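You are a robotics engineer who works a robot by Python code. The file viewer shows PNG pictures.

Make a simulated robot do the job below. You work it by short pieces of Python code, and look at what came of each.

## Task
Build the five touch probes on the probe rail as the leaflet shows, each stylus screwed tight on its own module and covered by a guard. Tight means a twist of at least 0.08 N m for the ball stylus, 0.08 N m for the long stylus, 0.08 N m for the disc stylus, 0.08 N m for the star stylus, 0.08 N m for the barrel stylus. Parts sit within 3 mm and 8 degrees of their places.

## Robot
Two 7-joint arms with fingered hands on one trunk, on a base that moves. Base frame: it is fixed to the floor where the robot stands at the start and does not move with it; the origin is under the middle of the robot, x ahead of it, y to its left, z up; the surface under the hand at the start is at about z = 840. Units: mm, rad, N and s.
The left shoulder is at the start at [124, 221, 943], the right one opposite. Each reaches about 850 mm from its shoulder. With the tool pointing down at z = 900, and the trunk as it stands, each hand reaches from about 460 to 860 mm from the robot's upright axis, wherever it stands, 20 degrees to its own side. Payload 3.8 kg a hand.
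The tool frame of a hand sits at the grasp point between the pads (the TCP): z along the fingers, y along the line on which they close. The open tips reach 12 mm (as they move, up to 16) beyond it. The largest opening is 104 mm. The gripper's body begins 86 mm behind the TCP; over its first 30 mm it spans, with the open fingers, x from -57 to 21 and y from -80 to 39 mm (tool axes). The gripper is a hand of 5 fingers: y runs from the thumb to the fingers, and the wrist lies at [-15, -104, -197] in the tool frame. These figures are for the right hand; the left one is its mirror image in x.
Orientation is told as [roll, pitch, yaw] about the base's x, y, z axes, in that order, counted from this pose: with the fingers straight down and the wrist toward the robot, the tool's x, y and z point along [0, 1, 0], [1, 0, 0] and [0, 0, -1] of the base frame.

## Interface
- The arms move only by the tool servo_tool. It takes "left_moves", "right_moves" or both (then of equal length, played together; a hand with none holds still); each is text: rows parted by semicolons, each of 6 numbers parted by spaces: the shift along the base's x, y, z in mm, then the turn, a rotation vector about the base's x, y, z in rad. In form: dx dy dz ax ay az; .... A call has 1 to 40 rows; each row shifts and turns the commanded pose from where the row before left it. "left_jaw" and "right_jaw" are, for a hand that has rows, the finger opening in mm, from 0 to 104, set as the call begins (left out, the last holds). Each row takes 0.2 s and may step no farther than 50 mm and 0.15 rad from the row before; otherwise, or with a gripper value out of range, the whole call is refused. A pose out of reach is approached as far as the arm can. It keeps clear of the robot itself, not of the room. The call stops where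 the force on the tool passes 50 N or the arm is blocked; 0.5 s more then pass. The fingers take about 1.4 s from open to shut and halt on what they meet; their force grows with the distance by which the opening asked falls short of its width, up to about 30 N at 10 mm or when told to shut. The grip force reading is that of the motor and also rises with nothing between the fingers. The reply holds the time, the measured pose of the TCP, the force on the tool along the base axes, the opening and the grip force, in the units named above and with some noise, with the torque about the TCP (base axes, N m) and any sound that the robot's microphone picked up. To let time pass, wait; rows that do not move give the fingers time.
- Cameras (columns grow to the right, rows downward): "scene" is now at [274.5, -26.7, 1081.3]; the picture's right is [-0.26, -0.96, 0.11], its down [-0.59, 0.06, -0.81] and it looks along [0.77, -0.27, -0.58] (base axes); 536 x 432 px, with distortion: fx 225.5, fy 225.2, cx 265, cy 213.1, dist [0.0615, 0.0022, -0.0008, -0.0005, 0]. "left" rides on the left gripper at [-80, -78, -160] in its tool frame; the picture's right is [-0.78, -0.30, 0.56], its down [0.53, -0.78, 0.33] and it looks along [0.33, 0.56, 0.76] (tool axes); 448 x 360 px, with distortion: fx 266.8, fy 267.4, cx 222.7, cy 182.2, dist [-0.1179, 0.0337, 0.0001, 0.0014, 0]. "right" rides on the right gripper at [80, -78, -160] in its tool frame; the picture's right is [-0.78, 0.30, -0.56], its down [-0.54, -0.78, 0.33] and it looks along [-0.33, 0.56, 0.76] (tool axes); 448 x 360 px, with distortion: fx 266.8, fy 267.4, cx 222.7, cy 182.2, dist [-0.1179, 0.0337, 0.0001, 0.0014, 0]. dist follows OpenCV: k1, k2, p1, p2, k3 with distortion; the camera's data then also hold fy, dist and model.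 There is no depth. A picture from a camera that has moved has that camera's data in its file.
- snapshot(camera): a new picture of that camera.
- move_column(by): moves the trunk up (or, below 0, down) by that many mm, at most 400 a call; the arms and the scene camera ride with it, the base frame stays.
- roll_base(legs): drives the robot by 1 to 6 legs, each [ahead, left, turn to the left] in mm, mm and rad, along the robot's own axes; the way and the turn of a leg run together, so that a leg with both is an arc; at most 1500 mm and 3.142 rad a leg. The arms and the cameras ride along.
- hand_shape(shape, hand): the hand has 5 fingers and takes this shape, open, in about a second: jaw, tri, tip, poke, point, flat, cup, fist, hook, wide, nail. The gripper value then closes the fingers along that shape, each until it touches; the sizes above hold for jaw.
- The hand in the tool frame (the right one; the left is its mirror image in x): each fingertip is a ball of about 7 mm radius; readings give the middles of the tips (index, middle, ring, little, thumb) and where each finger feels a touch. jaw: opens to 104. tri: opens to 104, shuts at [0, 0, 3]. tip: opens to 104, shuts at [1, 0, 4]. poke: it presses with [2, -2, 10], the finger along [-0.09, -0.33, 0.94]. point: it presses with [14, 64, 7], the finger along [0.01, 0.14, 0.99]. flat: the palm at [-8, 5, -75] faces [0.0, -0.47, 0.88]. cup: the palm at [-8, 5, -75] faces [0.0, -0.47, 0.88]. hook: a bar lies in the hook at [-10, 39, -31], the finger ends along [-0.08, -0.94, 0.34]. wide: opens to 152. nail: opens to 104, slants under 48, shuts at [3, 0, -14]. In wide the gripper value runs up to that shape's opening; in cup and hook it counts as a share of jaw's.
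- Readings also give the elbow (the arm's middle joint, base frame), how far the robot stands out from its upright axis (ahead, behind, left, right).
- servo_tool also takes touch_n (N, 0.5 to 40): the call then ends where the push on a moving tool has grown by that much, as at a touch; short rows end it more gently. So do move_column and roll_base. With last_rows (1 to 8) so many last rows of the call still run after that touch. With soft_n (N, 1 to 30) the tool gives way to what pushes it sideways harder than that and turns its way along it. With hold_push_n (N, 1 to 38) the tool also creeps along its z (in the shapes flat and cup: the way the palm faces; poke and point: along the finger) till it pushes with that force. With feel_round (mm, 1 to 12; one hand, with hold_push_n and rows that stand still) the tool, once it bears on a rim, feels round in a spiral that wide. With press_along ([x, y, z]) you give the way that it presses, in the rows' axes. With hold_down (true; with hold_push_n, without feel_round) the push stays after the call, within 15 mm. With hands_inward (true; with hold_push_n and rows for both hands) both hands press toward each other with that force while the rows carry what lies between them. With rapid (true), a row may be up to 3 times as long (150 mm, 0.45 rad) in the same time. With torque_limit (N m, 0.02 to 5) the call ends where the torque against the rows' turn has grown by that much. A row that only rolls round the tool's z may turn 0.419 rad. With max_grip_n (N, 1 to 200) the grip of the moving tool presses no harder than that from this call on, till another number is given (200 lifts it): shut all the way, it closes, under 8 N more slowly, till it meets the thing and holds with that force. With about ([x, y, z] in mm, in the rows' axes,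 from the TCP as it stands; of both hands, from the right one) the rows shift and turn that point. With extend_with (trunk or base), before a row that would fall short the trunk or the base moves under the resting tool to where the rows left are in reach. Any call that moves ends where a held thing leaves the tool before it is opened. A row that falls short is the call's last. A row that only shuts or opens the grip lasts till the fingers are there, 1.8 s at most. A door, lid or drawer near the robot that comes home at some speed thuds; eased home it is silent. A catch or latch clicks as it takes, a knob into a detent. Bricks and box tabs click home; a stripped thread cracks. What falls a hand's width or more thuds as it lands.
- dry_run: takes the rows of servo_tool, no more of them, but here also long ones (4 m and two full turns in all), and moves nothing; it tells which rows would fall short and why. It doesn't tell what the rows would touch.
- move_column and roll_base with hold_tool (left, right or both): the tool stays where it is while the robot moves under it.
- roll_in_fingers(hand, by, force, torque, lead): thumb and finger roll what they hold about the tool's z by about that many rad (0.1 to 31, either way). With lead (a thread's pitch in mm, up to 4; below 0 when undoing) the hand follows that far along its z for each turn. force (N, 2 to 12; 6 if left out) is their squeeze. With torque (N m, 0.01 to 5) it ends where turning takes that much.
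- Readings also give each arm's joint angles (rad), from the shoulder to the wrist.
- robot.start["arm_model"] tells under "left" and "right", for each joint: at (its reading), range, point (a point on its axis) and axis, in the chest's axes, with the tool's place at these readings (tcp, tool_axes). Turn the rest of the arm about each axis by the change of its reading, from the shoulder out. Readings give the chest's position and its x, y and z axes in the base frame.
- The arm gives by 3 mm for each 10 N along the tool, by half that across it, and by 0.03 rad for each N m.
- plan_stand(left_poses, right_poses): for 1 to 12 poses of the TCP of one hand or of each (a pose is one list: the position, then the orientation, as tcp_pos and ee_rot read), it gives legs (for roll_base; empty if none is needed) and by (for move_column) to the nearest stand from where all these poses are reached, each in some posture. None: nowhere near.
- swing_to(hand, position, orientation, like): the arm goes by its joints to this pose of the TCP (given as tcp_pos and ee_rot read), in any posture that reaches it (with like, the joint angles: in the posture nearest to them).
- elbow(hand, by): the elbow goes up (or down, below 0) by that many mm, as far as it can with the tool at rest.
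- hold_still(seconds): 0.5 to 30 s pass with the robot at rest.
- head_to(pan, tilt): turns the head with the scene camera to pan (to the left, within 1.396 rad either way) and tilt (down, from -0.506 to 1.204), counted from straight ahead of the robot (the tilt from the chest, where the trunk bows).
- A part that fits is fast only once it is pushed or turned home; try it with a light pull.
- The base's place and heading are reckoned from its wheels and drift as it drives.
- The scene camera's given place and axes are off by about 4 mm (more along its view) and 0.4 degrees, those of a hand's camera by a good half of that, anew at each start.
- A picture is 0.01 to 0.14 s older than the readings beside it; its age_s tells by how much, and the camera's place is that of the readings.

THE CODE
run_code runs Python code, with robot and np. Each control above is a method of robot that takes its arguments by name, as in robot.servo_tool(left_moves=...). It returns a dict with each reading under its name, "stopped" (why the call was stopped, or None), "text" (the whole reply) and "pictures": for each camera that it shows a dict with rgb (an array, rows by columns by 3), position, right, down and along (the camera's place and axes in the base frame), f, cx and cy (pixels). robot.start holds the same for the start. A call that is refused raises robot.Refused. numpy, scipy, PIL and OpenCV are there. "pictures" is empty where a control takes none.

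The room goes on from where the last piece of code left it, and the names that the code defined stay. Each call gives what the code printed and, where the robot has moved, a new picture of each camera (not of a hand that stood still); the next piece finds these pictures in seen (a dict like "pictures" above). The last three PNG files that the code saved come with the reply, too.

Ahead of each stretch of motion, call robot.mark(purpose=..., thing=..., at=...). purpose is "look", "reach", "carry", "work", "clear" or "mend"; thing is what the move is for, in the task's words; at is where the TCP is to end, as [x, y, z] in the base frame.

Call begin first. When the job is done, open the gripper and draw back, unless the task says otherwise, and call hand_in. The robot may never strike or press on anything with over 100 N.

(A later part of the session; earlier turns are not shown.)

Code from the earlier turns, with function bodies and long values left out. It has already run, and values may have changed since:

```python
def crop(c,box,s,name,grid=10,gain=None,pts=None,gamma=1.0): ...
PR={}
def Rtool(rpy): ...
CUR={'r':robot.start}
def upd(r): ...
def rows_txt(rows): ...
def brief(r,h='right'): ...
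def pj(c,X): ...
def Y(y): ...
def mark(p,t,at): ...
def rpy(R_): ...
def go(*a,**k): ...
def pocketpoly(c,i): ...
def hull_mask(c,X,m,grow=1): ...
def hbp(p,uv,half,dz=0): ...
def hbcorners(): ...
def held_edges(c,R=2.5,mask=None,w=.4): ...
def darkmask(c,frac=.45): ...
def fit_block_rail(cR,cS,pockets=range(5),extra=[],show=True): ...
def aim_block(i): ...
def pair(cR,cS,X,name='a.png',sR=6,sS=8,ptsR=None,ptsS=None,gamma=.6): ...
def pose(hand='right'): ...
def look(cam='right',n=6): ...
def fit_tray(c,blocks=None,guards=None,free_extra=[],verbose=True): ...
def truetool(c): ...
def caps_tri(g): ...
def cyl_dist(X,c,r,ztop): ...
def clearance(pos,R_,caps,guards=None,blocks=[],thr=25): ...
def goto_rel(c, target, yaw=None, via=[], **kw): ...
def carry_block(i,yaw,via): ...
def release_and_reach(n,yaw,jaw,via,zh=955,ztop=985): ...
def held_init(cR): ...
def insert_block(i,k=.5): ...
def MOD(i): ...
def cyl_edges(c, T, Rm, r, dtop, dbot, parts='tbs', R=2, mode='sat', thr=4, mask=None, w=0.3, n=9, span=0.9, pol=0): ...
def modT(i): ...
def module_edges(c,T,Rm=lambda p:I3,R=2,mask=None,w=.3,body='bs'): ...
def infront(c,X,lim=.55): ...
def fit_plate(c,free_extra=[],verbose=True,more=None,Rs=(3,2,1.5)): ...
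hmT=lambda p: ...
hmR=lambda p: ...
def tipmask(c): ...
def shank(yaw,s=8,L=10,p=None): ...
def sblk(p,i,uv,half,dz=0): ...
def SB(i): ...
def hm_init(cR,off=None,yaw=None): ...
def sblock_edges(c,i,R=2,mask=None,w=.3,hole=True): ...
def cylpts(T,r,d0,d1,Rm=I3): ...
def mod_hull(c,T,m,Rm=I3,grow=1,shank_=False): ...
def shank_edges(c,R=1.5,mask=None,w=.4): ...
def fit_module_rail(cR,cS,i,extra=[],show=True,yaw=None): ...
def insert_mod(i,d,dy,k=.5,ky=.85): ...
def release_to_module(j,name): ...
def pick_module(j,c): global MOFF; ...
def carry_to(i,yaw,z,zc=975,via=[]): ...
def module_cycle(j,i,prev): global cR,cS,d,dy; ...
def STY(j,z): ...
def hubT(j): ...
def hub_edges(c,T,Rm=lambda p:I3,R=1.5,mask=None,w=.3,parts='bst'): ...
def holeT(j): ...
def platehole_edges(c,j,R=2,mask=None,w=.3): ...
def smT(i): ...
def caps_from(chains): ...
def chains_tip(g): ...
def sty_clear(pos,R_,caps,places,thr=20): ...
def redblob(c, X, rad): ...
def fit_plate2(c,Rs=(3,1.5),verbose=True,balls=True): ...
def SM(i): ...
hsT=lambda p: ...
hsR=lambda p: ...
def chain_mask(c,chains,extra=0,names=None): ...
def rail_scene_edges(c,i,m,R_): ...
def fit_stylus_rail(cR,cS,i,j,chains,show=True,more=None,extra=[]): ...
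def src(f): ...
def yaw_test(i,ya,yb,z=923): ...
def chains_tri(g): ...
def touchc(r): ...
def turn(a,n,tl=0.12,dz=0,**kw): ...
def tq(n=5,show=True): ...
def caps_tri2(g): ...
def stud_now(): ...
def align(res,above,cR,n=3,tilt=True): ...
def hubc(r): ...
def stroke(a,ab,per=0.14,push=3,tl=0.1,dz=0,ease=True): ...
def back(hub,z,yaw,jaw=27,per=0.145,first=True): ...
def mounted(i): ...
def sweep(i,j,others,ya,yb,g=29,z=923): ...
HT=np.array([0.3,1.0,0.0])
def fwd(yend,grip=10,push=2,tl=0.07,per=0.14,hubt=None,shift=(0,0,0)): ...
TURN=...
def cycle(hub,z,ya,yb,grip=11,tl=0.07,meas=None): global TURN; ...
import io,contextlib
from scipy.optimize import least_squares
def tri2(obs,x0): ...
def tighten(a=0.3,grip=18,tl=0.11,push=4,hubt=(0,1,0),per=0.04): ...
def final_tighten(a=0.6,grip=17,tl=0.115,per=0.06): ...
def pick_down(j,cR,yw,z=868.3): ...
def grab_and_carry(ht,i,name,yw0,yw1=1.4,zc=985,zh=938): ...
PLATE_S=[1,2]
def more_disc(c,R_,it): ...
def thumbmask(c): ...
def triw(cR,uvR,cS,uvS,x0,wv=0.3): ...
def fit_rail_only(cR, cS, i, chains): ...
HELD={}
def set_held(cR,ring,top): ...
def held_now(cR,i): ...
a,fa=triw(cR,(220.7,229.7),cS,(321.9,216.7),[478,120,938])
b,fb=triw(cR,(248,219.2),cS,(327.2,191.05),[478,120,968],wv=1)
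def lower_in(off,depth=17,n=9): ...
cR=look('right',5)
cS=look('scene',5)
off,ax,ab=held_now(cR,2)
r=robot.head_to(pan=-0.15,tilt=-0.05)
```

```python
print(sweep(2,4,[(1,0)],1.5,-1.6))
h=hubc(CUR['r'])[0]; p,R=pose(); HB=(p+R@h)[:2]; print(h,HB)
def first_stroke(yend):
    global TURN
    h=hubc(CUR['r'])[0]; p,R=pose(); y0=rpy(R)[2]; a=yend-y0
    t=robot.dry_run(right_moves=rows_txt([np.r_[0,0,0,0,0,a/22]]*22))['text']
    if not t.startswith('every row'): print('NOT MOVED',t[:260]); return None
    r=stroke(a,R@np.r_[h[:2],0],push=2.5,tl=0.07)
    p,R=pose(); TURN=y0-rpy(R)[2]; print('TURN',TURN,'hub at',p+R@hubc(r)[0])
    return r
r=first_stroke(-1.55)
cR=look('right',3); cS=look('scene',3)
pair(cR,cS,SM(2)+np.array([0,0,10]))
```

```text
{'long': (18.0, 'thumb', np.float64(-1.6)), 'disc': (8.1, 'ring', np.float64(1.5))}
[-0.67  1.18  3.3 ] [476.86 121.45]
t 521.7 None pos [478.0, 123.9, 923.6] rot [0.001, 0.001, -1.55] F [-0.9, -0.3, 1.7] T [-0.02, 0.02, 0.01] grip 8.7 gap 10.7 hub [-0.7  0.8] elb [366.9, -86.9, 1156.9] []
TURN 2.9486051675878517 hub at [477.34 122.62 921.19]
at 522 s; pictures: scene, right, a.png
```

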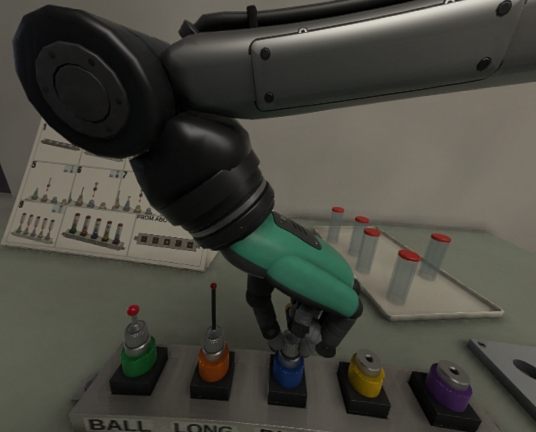

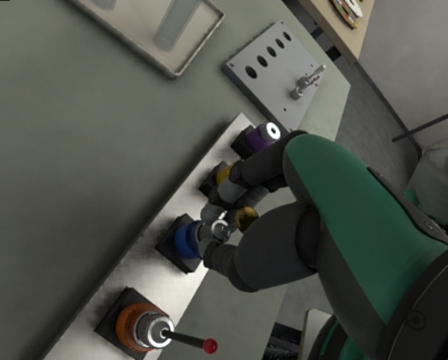

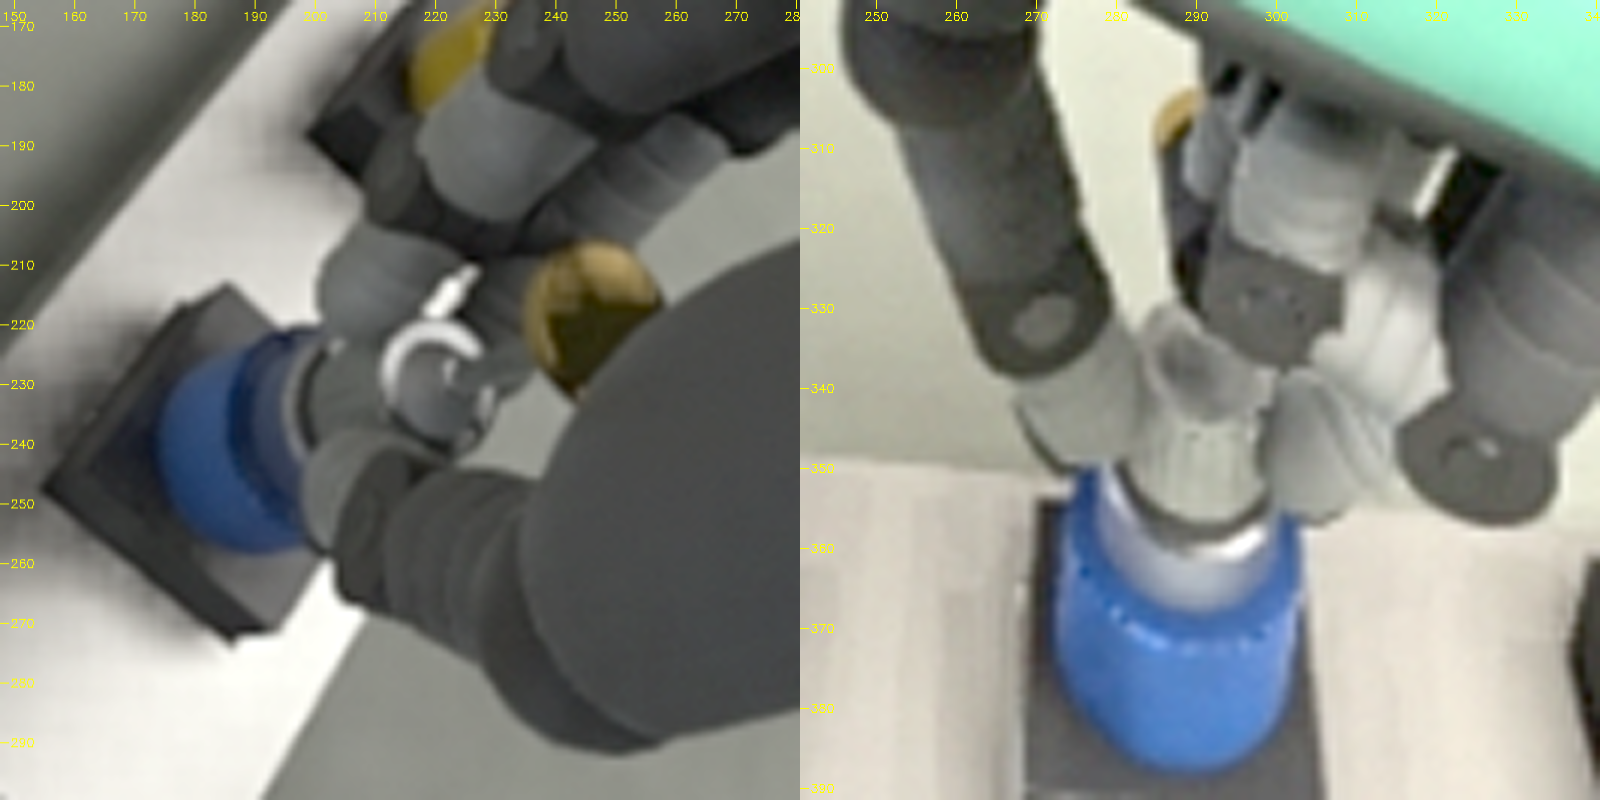

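```python
def cycle(hub,z,ya,yb,grip=10,tl=0.07,zb=0.8):
    global TURN
    r=back(hub,z+zb,ya)
    if r is None or r['stopped']: return 'back failed'
    p,R=pose(); pn=np.r_[hub[:2],0]-R@HT; pn[2]=z; e=pn-p
    big=np.hypot(*e[:2])>1.7 or abs(e[2])>2.0
    r=fwd(yb,grip=grip,tl=tl,shift=e if big else (0,0,0),hubt=np.array([-0.5,1.0,0]))
    if r is None: return 'fwd failed'
    TURN+=r['turned']; print('TURN %.1f'%TURN)
    if r['stopped']: return r['stopped']
    if r['right_finger_gap']<7 or abs(hubc(r)[0][0])>3.6: return 'grip odd'
    if r['right_ft_torque'][2]>0.06: return 'torque high'
    return None
HB=np.array([476.9,121.7])
for k in range(2):
    s=cycle(HB,926.0-0.1*TURN,1.15,-1.7)
    if s: print(s); break
cR=look('right',3); cS=look('scene',3)
pair(cR,cS,SM(2)+np.array([0,0,10]))
```

```text
back t 527.2 None pos [475.4, 121.6, 924.8] err [-2.   0.5 -0.9] rot [-0.002, 0.001, 1.156] F [-1.0, 0.7, -0.7] gap 28.1 elb [335.2, -263.7, 1009.0] q6 -1.246
fwd t 534.2 None pos [478.8, 124.1, 924.6] turned 2.86 F [-1.5, -0.4, 0.9] T [0.02, 0.02, 0.05] grip 10.0 gap 10.2 hub [0.6 0.9] [479.4 122.3 922.1] touch [[7.1, 7.9, 3.4], [-5.8, 6.4, 4.9], [1.5, -7.3, 2.8]] elb [369.0, -81.1, 1160.1] []
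TURN 5.8
  back t 540.0 None pos [476.9, 121.4, 922.9] err [ 0.4  0.6 -2.2] rot [0.0, 0.0, 1.155] F [0.5, 0.6, 1.2] gap 27.1 elb [330.5, -268.9, 1010.1] q6 -1.229
fwd t 546.6 None pos [477.8, 123.2, 922.1] turned 2.86 F [-1.2, -0.5, 0.6] T [-0.05, 0.04, -0.01] grip 10.2 gap 8.4 hub [ 1.1 -0.2] [479.2 122.4 919. ] touch [[5.8, 7.2, 3.7], [-4.6, 6.9, 4.2], [0.2, -8.2, 3.0]] elb [367.3, -77.1, 1158.3] []
TURN 8.7
at 547 s; pictures: scene, right, a.png
```

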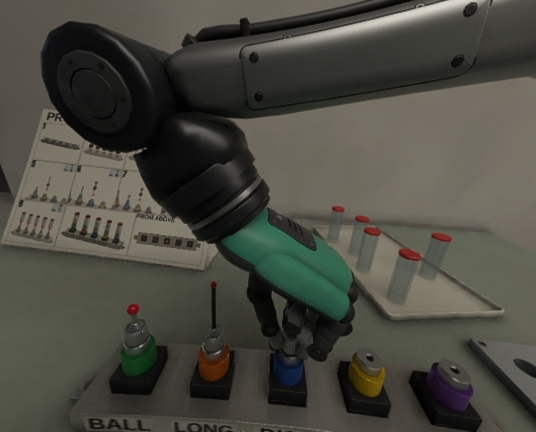

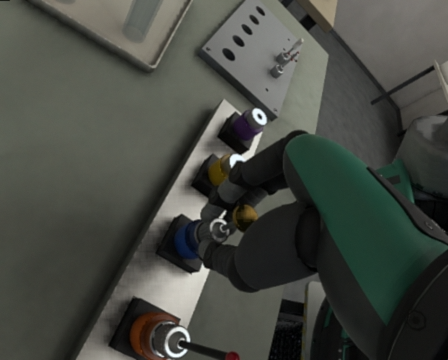

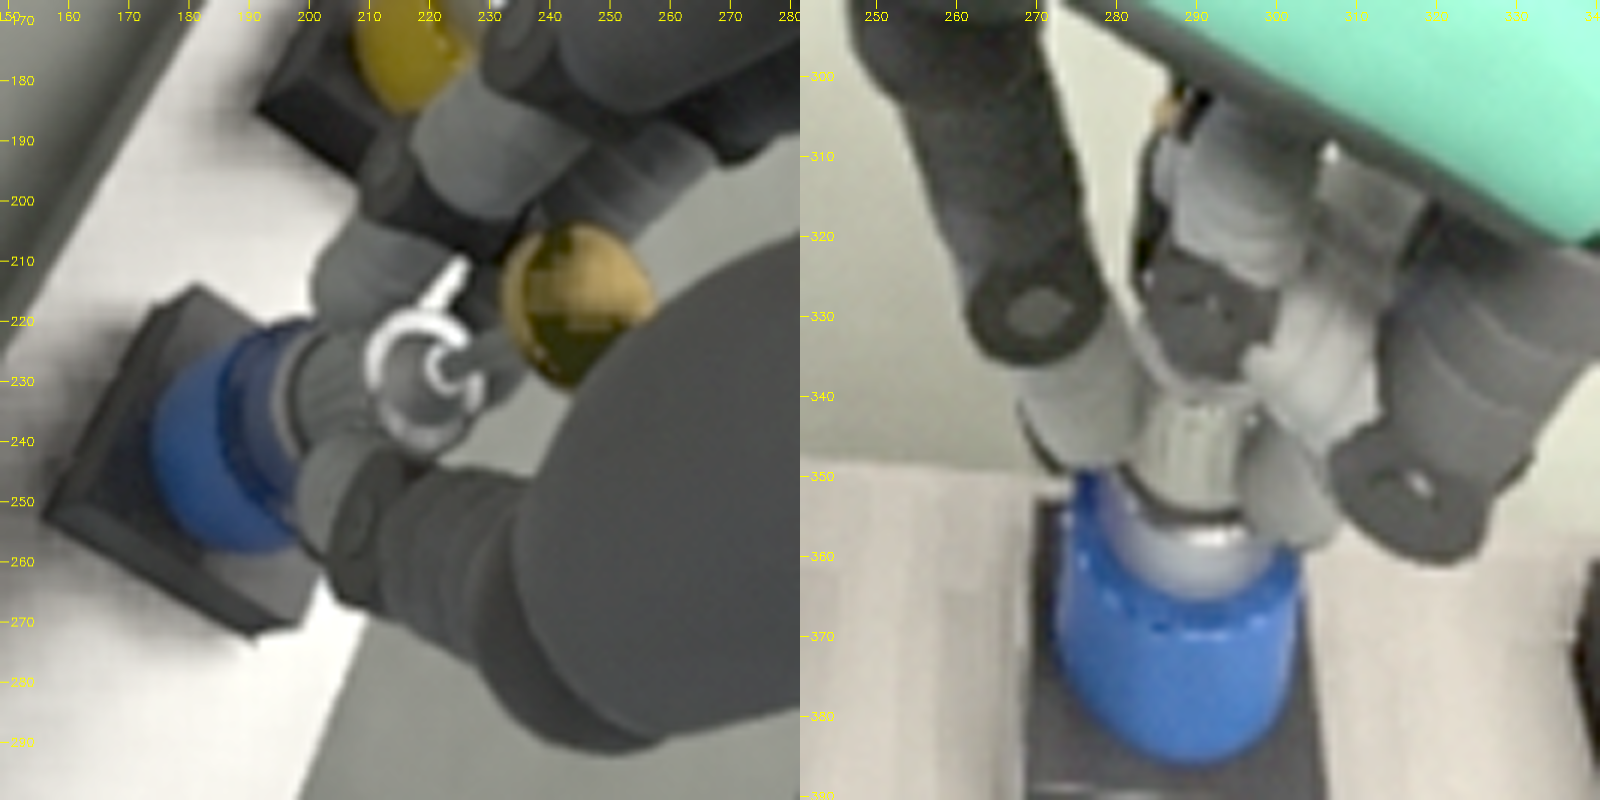

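```python
HT=np.array([-0.3,1.0,0]); HB=np.array([477.0,121.9])
for k in range(4):
    s=cycle(HB,926.0-0.1*TURN,1.15,-1.7,zb=1.8)
    if s: print(s); break
cR=look('right',3); cS=look('scene',3)
pair(cR,cS,SM(2)+np.array([0,0,10]))
```

```text
back t 552.5 None pos [477.5, 121.5, 926.2] err [ 0.9 -0.4 -0.5] rot [0.001, 0.002, 1.158] F [1.8, -0.3, -0.9] gap 27.5 elb [329.0, -270.0, 1012.4] q6 -1.244
fwd t 559.2 None pos [478.2, 122.9, 924.5] turned 2.86 F [-0.1, 1.4, 1.2] T [0.0, 0.01, 0.05] grip 7.4 gap 10.8 hub [0.6 0.1] [478.9 122.2 921.4] touch [[5.1, 8.2, 3.5], [-5.9, 7.2, 3.9], [-0.3, -8.0, 3.1]] elb [367.6, -82.8, 1157.8] []
TURN 11.5
  back t 565.0 None pos [476.5, 121.4, 926.9] err [0.  0.2 0.2] rot [-0.002, 0.0, 1.158] F [-0.5, -0.1, -0.2] gap 26.4 elb [327.7, -266.8, 1008.3] q6 -1.244
fwd t 571.5 None pos [476.9, 122.8, 925.1] turned 2.86 F [-1.0, 1.2, 0.8] T [-0.04, 0.01, 0.01] grip 10.3 gap 8.4 hub [0.1 1.7] [477.  120.3 922.7] touch [[5.2, 8.9, 3.6], [-4.2, 7.0, 5.1], [-0.6, -7.2, 2.9]] elb [363.6, -80.3, 1159.7] []
TURN 14.4
  back t 577.5 None pos [478.1, 121.9, 925.6] err [ 1.5  0.8 -0.5] rot [0.001, 0.001, 1.151] F [-0.3, -0.3, -0.9] gap 25.7 elb [329.6, -265.7, 1011.4] q6 -1.229
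fwd t 584.2 None pos [477.9, 122.7, 922.2] turned 2.85 F [-0.6, -0.8, 1.2] T [-0.02, 0.04, 0.04] grip 9.6 gap 9.4 hub [-0.3 -2.1] [478.6 123.9 919. ] touch [[5.4, 4.3, 3.4], [-5.7, 5.2, 4.2], [0.3, -9.1, 1.6]] elb [370.3, -78.8, 1157.3] []
TURN 17.2
  back t 589.8 None pos [476.7, 122.7, 924.6] err [-0.4  2.1 -0.9] rot [-0.004, 0.007, 1.154] F [-1.2, -0.4, 0.2] gap 27.5 elb [332.5, -265.5, 1009.8] q6 -1.237
fwd t 596.5 stopped in row 20 (right hand): the torque grew by the amount asked; the commanded pose is now the measured one pos [476.5, 122.7, 922.4] turned 2.39 F [0.9, 0.1, 2.5] T [0.0, -0.01, 0.08] grip 9.9 gap 10.6 hub [-3.  2.] [475.4 119.4 919.8] touch [[5.1, 7.6, 4.2], [-6.3, 9.6, 2.6], [-1.3, -7.3, 2.8]] elb [374.9, -108.5, 1143.3] []
TURN 19.6
stopped in row 20 (right hand): the torque grew by the amount asked; the commanded pose is now the measured one
at 596 s; pictures: scene, right, a.png
```

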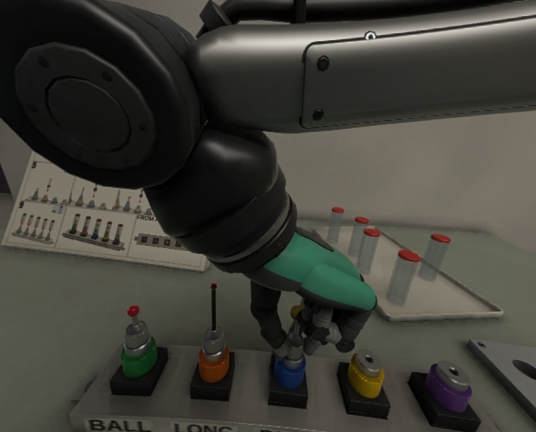

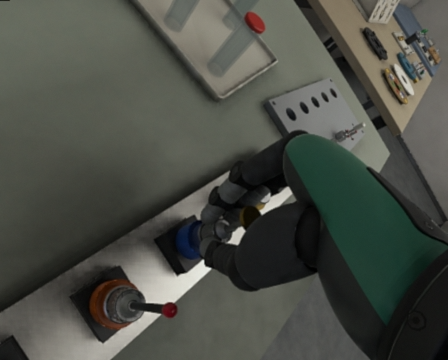

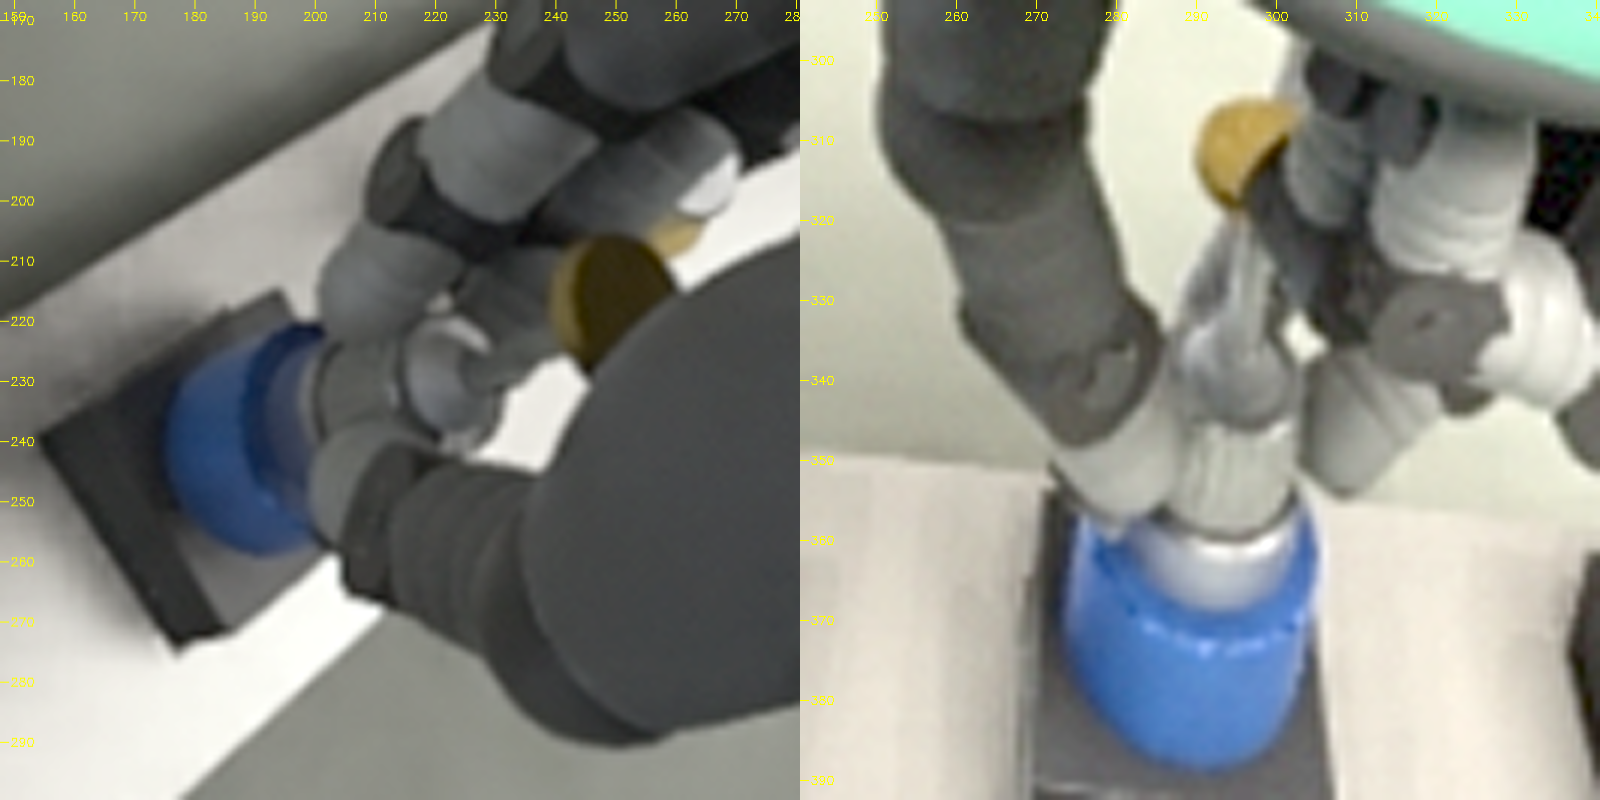

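```python
HT=np.array([0.3,0.8,0])
r=back(HB,927.3,1.15)
cR=look('right',4); cS=look('scene',4)
SOFF=np.array([0,0,-2.5])
res=fit_stylus_rail(cR,cS,2,4,chains_tri(28),more=more_disc)
tt,Rt=truetool(cR); print('module axis in tool',Rt.T@(SM(2)+[0,0,16.5]-tt),pose()[0],tt,r['right_fingertips'])
```

```text
back t 601.6 None pos [478.2, 122.3, 927.2] err [ 1.3  0.5 -0.4] rot [0.0, 0.001, 1.155] F [0.4, 0.1, -1.1] gap 28.5 elb [327.2, -263.7, 1016.4] q6 -1.225
v113 [1.0191, -0.1353, -0.5256, -0.0004, -0.0004, -0.0003] +- [0.479, 0.448, 0.526, 0.002, 0.002, 0.002]
hs [476.7919, 122.9846, 927.0154, 0.0104, 0.0076] +- [0.42, 0.228, 0.47, 0.006, 0.008]
sm2 [-0.2224, 0.0169, 1.1753] +- [0.255, 0.21, 0.35]
rms/max 
edges s1.20 s0.31 s0.58 s0.68 s0.31 s0.32 s0.65 s0.30 s0.57 s0.48 s0.41 s0.36 s0.50 s0.60 s0.34 s0.25 s0.27 s0.25 s0.54 s0.69 r0.97 r0.43 r1.28 r0.24 r0.40 s1.22 s0.38 s1.08 s0.10 s0.32
to go [ 0.36 -0.56  3.74] tilt [0.01, 0.008] hub top in tool [ 3.03  0.54 -0.61]
module axis in tool [ 2.7   0.31 -0.15] [478.24 121.5  926.91] [479.34 121.26 926.41] [[8.7, 19.4, 3.8], [-9.1, 21.5, 3.4], [-25.4, -6.9, -55.8], [-37.0, -7.7, -62.2], [-1.2, -21.8, 3.4]]
at 602 s; pictures: scene, right, a.png
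```

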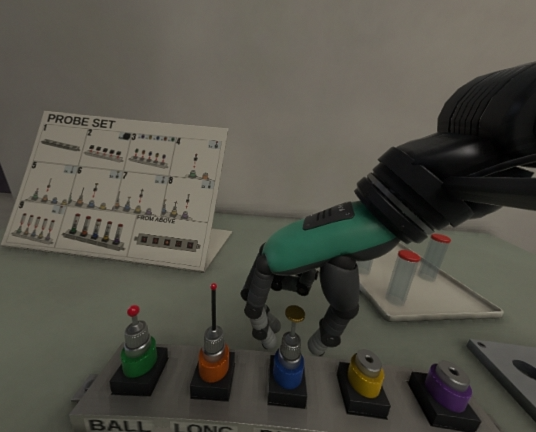

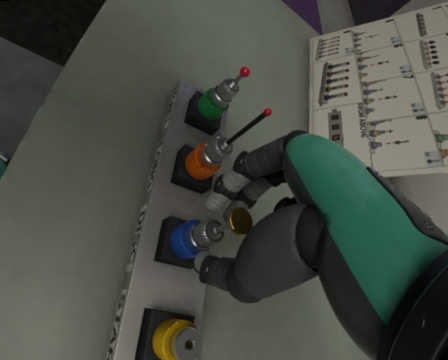

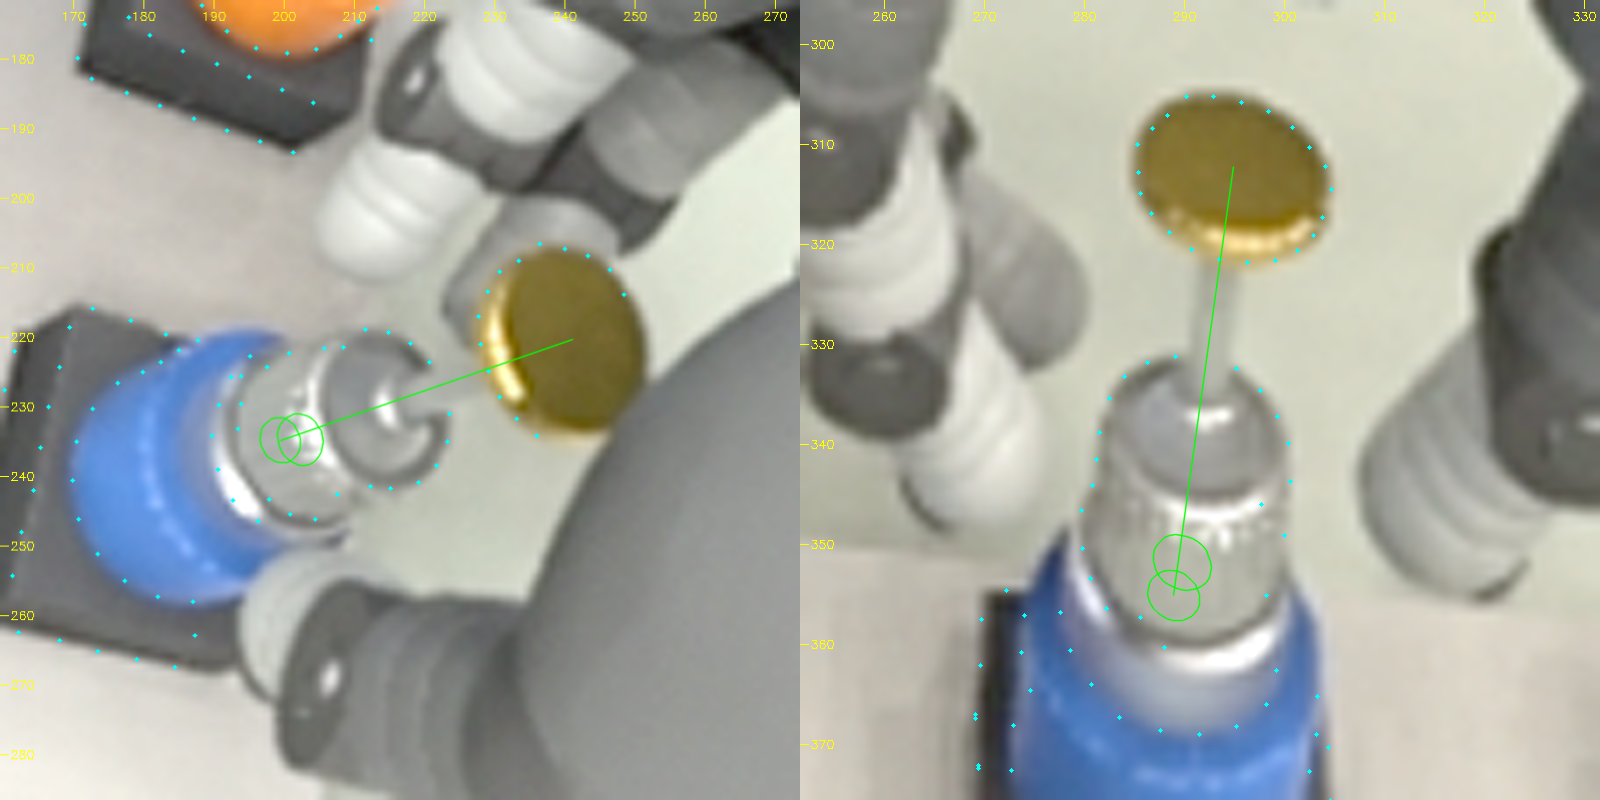

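```python
def final_tighten(a=0.63,grip=15,tl=0.10,per=0.07):
    r=robot.servo_tool(right_moves='0 0 0 0 0 0',right_jaw=0,max_grip_n=12); upd(r)
    h=hubc(r)[0]; print('closed: hub',h[:2].round(1),'touch',[t for t in r.get('right_touch') or [] if t],'grip',r['right_grasp_force'],'T',r['right_ft_torque'])
    if abs(h[0]-0.2)>2.0:
        print('off centre, not turned'); return None
    R=Rtool(r['right_ee_rot']); y0=r['right_ee_rot'][2]
    n=int(round(a/per)); rows=[np.r_[0,0,0,0,0,-a/n]]*n
    kw=dict(right_jaw=0,max_grip_n=grip,about=(R@np.r_[h[:2],0]).tolist(),torque_limit=tl)
    try:
        r=robot.servo_tool(right_moves=rows_txt(rows+[np.r_[0,0,0,0,0,0.12]]),last_rows=1,**kw)
    except robot.Refused as e:
        print('refused:',e)
        r=robot.servo_tool(right_moves=rows_txt(rows),**kw)
    r2=robot.servo_tool(right_moves='0 0 0 0 0 0',right_jaw=34); upd(r2)
    print('tighten',r['stopped'],'turned %.2f'%(y0-r['right_ee_rot'][2]),'T',r['right_ft_torque'],'F',r['right_ft_force'],'grip',r['right_grasp_force'],'hub',hubc(r)[0][:2].round(1),'touch',[t for t in r.get('right_touch') or [] if t],[l for l in (r['text']+r2['text']).split('\n') if 'sound' in l or 'heard' in l],'t',r['time'],r2['time'])
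    return r
p,R=pose()
d=R@np.array([1.1,-0.3,1.8])
r=robot.servo_tool(right_moves=rows_txt([np.r_[d/2,0,0,0]]*2),right_jaw=20); upd(r)
r=final_tighten()
cR=look('right',3); cS=look('scene',3)
pair(cR,cS,SM(2)+np.array([0,0,10]))
```

```text
closed: hub [0.2 2.5] touch [[5.9, 9.1, 4.0], [-4.8, 9.3, 3.6], [-0.3, -7.5, 1.5]] grip 12.0 T [0.01, 0.02, 0.01]
refused: last_rows goes with touch_n, without extend_with, and is less than the rows
tighten stopped in row 7 (right hand): the torque grew by the amount asked; the commanded pose is now the measured one turned 0.41 T [-0.01, -0.02, 0.08] F [0.4, -1.3, 0.7] grip 14.7 hub [-1.5  1.7] touch [[5.8, 7.4, 3.4], [-6.9, 8.4, 3.6], [-2.0, -7.2, 1.9]] [] t 605.9 607.6
at 608 s; pictures: scene, right, a.png
```

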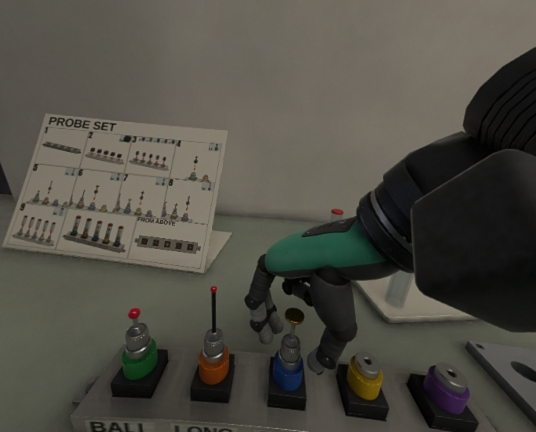

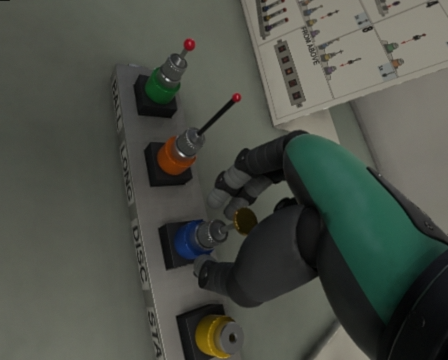

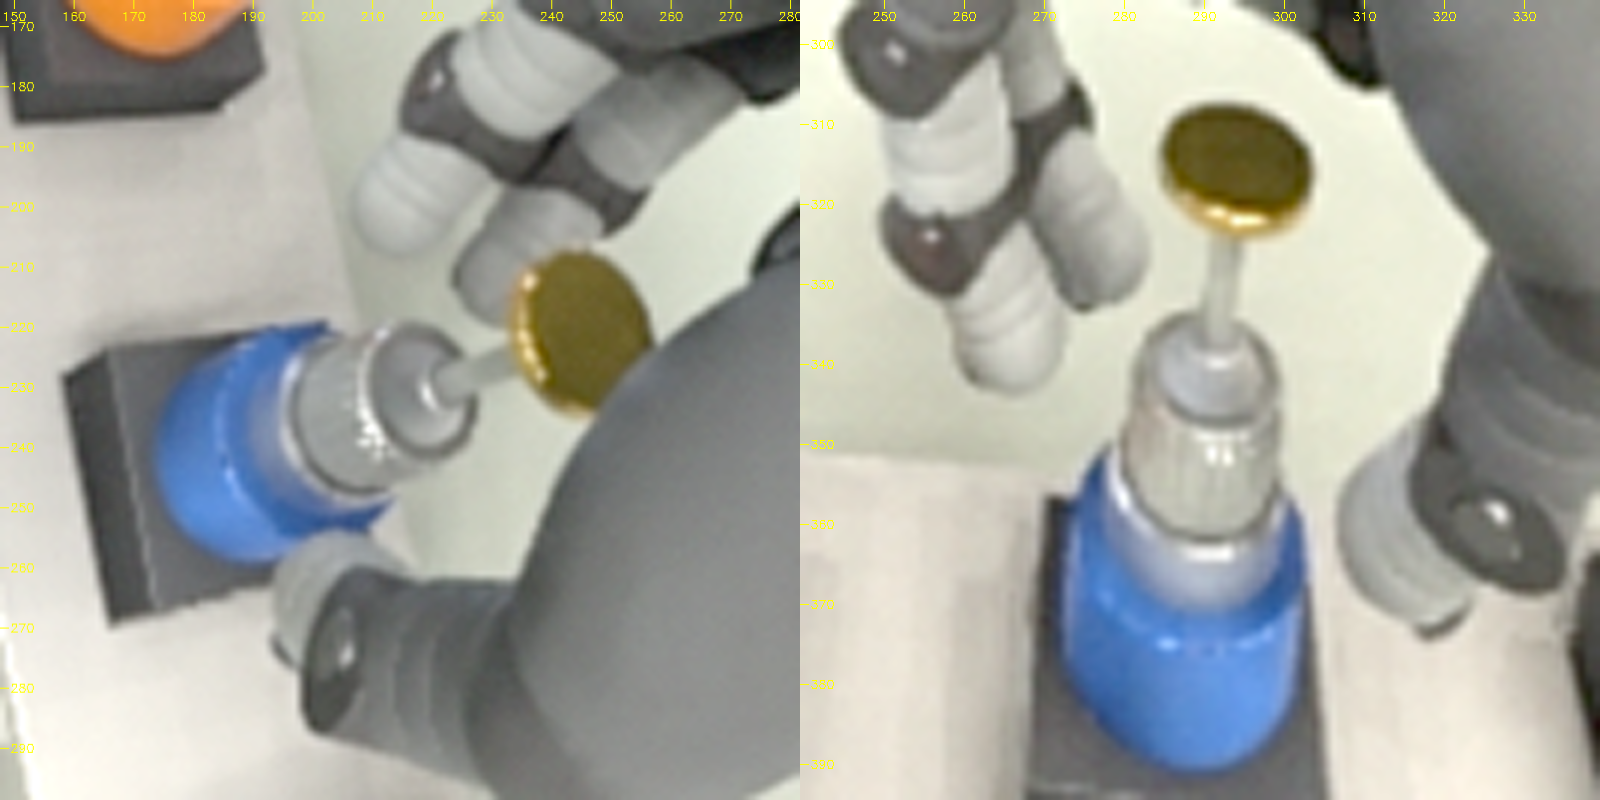

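```python
def final_tighten(a=0.7,grip=17,tl=0.125,per=0.07):
    r=robot.servo_tool(right_moves='0 0 0 0 0 0',right_jaw=0,max_grip_n=12); upd(r)
    h=hubc(r)[0]; print('closed: hub',h[:2].round(1),'touch',[t for t in r.get('right_touch') or [] if t],'grip',r['right_grasp_force'],'T',r['right_ft_torque'])
    if abs(h[0]-0.7)>1.7:
        print('off centre, not turned'); return None
    R=Rtool(r['right_ee_rot']); y0=r['right_ee_rot'][2]
    n=int(round(a/per)); rows=[np.r_[0,0,0,0,0,-a/n]]*n
    r=robot.servo_tool(right_moves=rows_txt(rows),right_jaw=0,max_grip_n=grip,about=(R@np.r_[h[:2],0]).tolist(),torque_limit=tl)
    r2=robot.servo_tool(right_moves='0 0 0 0 0 0',right_jaw=36,max_grip_n=200); upd(r2)
    print('tighten',r['stopped'],'turned %.2f'%(y0-r['right_ee_rot'][2]),'T',r['right_ft_torque'],'F',r['right_ft_force'],'grip',r['right_grasp_force'],'hub',hubc(r)[0][:2].round(1),'touch',[t for t in r.get('right_touch') or [] if t],[l for l in (r['text']+r2['text']).split('\n') if 'sound' in l or 'heard' in l],'t',r['time'],r2['time'])
    return r
with contextlib.redirect_stdout(io.StringIO()): fit_stylus_rail(cR,cS,2,4,chains_tri(34),more=more_disc)
tt,Rt=truetool(cR); m=Rt.T@(SM(2)+[0,0,16.5]-tt); h2=Rt.T@(PR['hs'][:3]-tt); print('module axis in tool',m,'hub',h2,pose()[0])
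print(robot.dry_run(right_moves=rows_txt([np.r_[0,0,0,0,0,-0.07]]*10))['text'][:60])
```

```text
module axis in tool [ 0.31  0.51 -2.14] hub [ 2.43 -0.97 -4.86] [475.4  122.04 924.34]
every row is in reach
right fingertips at the last pose, as
at 608 s; pictures: scene, a.png
```

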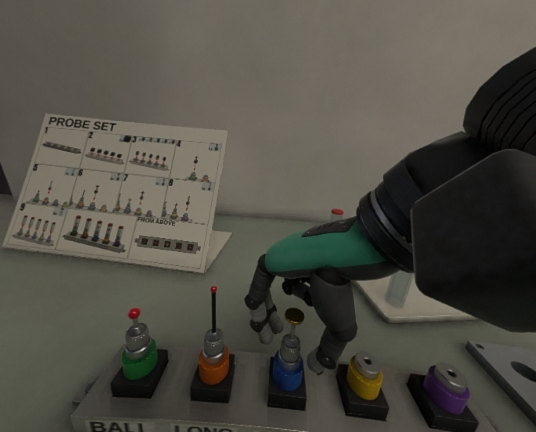

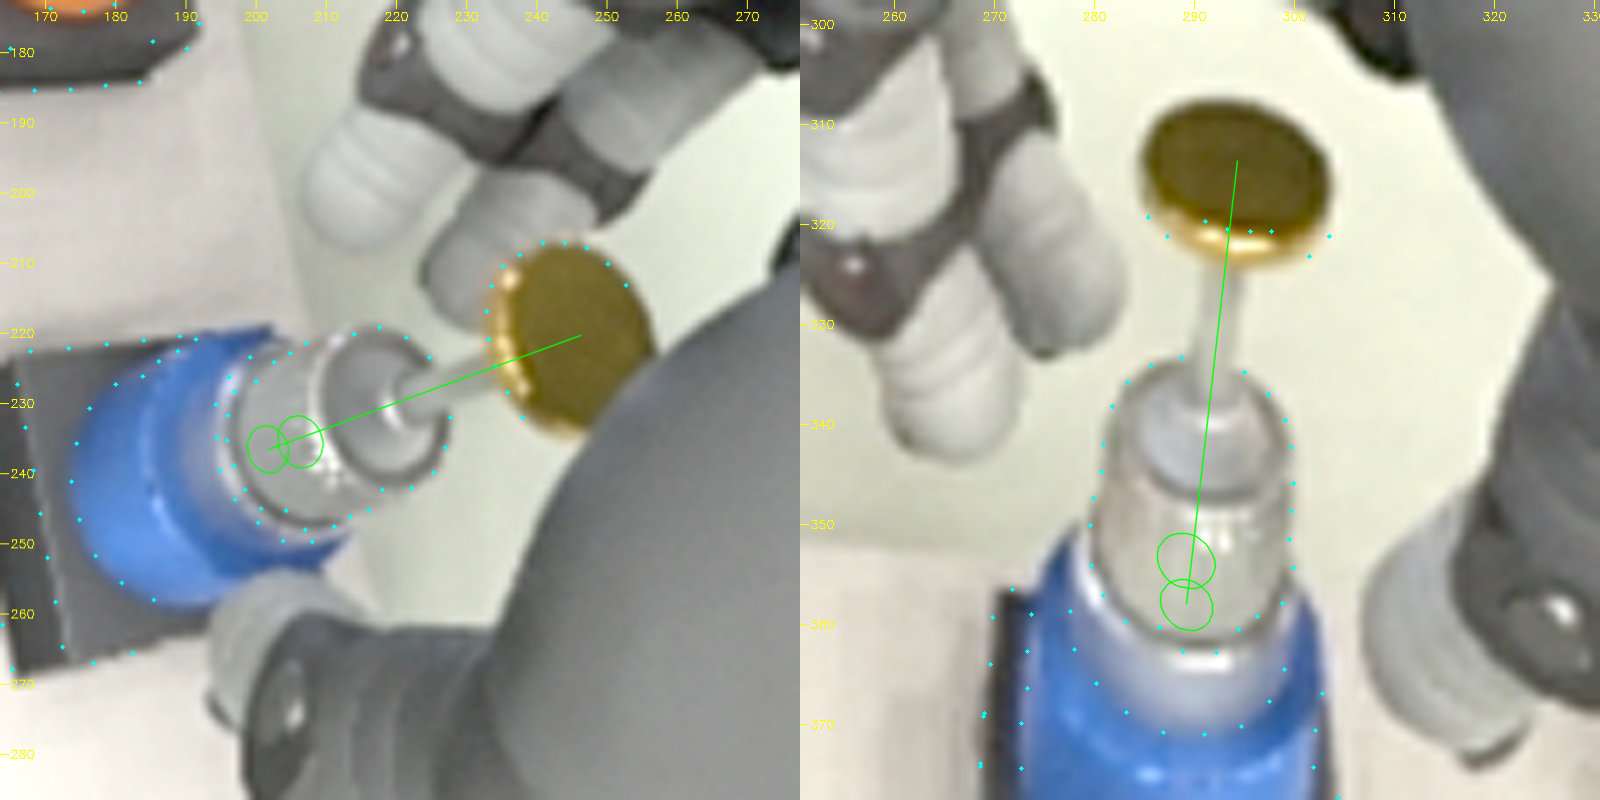

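```python
def centre_on(m,want=(2.1,0.6,-2.3)):
    p,R=pose(); d=R@(np.array(m)-np.array(want))
    r=robot.servo_tool(right_moves=rows_txt([np.r_[d/2,0,0,0]]*2),right_jaw=20,max_grip_n=200); upd(r); return r
centre_on(m)
r=final_tighten()
cR=look('right',3); cS=look('scene',3)
pair(cR,cS,SM(2)+np.array([0,0,10]))
```

```text
closed: hub [1.4 0.2] touch [[6.3, 7.7, 3.9], [-4.6, 7.4, 4.0], [1.3, -7.1, 3.4]] grip 8.2 T [0.04, 0.04, 0.02]
tighten stopped in row 9 (right hand): the torque grew by the amount asked; the commanded pose is now the measured one turned 0.56 T [0.03, -0.02, 0.08] F [0.2, 0.7, 1.1] grip 17.0 hub [1.4 1.5] touch [[7.9, 8.5, 3.5], [-5.2, 6.6, 4.7], [-1.2, -5.7, 2.2]] [] t 613.2 614.9
at 615 s; pictures: scene, right, a.png
```

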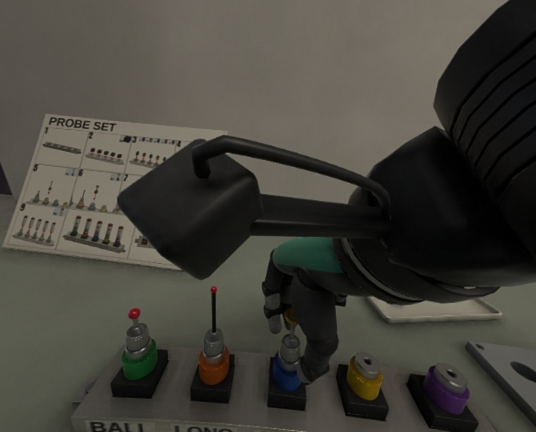

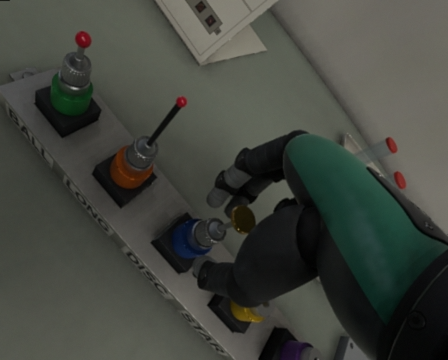

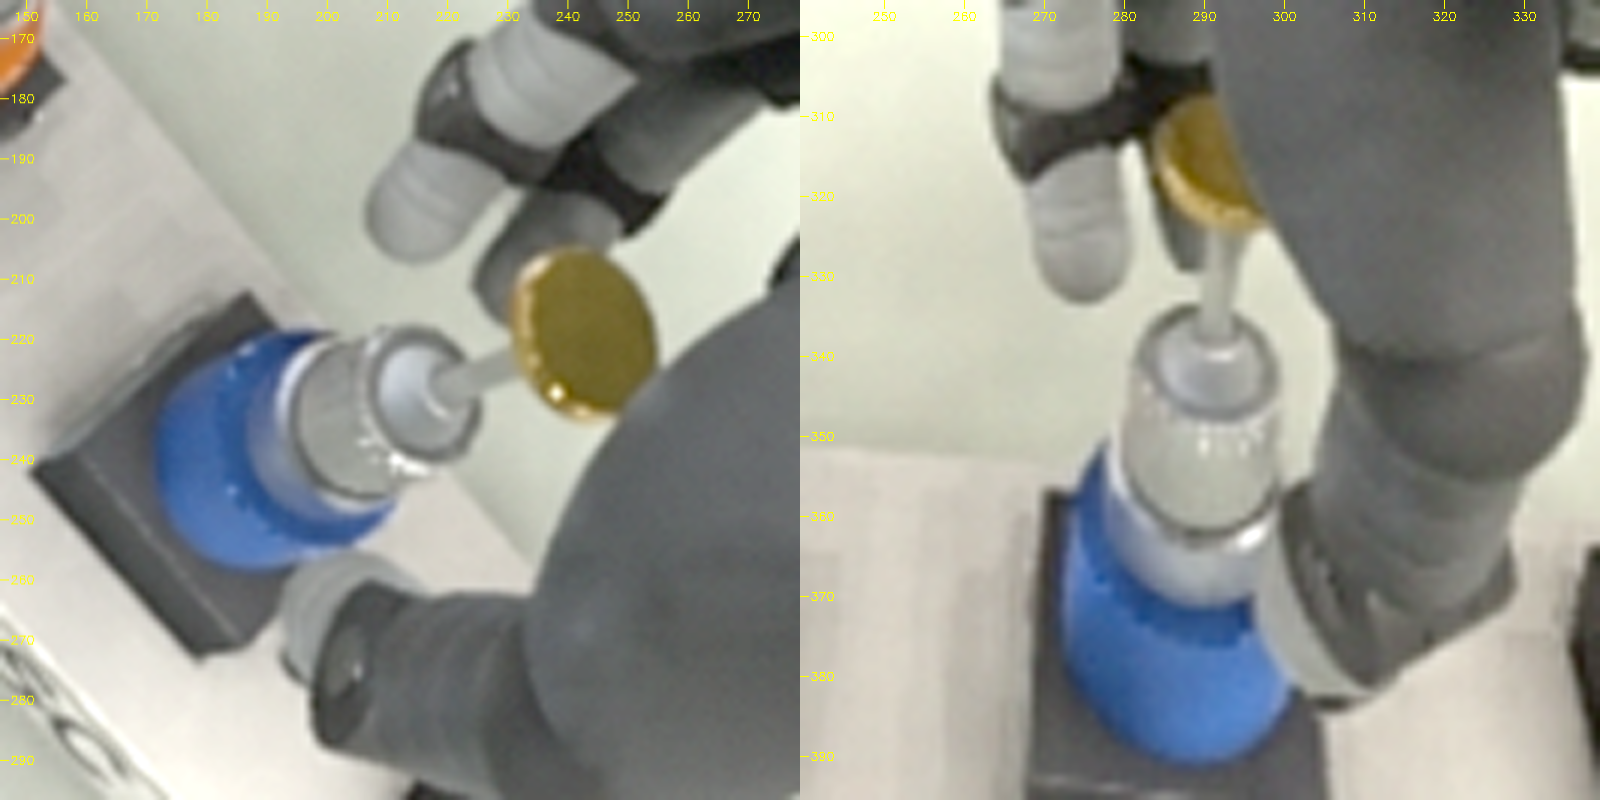

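```python
p,R=pose(); y0=rpy(R)[2]
P=STY(1,930)
for yw in (0.3,0.45,0.6,0.75):
    rows=[np.r_[0,0,60,0,0,0],np.r_[P[0]-p[0],P[1]-p[1],0,0,0,yw-y0],np.r_[0,0,866-p[2]-60,0,0,0]]
    mn={}
    for z in np.arange(868,930,4):
        for k,v in sty_clear(STY(1,z),Y(yw),caps_tri2(38),{j:STY(j,855.6) for j in PLATE_S},thr=30).items():
            if k not in mn or v[0]<mn[k][0]: mn[k]=v
    print(yw,robot.dry_run(right_moves=rows_txt(rows))['text'][:110].replace('\n',' '),mn)
```

```text
0.3 every row is in reach right fingertips at the last pose, as now bent (base frame): [[418.0, -192.0, 862.0], [4 {'star': (5.9, 'ring'), 'barrel': (7.3, 'little')}
0.45 every row is in reach right fingertips at the last pose, as now bent (base frame): [[415.0, -189.0, 862.0], [4 {'star': (5.9, 'ring'), 'barrel': (13.1, 'little')}
0.6 every row is in reach right fingertips at the last pose, as now bent (base frame): [[412.0, -186.0, 862.0], [4 {'star': (5.9, 'ring'), 'barrel': (18.8, 'little')}
0.75 every row is in reach right fingertips at the last pose, as now bent (base frame): [[409.0, -184.0, 862.0], [4 {'star': (5.9, 'ring'), 'barrel': (16.6, 'thumb')}
at 615 s; pictures: scene
```

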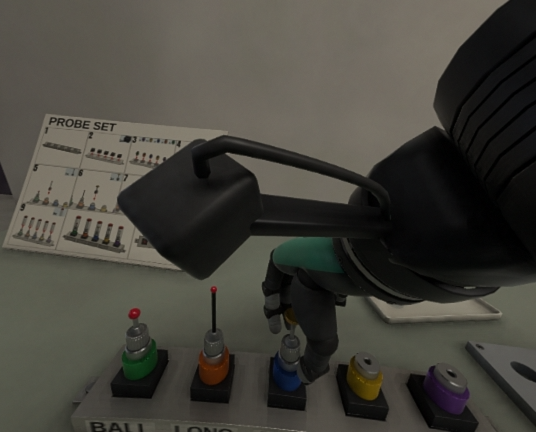

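```python
mark('reach','star stylus',STY(1,868).round().tolist())
r=go([(np.r_[p[:2],992],Y(y0+0.03)),(STY(1,980),Y(0.6)),(STY(1,930),Y(0.6))],jaw=38,rad=18); upd(r)
cR=look('right',5); cS=look('scene',4)
fit_plate2(cR)
print(truetool(cR)[0],pose()[0],STY(1,0))
crop(cS,(110,275,400,425),4,'b.png',gamma=0.5)
crop(cR,(120,150,300,330),5,'c.png',gamma=0.6)
```

```text
t 618.2 stopped None | pos [394.6, -210.0, 930.9] rot [0.001, 0.0, 0.604] F [0.6, 0.3, -0.9] T [0.0, -0.04, 0.0] gap 38.9 grip 0.0
    right joints allow a turn about the tool's z of: [3.491, -1.047]
    elbow [76.3, -304.4, 907.5] q [2.494, 2.025, -1.292, 2.166, 2.07, -1.689, -0.29]
    true tool [ 394.9 -209.8  931.5] [0.001, -0.001, 0.603]
v117 [1.5147, 0.8262, 0.3861, 0.0004, -0.001, 0.0009] +- [0.667, 0.623, 0.711, 0.002, 0.002, 0.002]
rms/max r 0.02/0.0
edges r0.14 r0.12 r0.21 r0.23
[ 396.62 -208.85  932.01] [ 394.92 -209.83  931.51] [ 396.9  -207.77    0.  ]
at 618 s; pictures: scene, right, b.png, c.png
```

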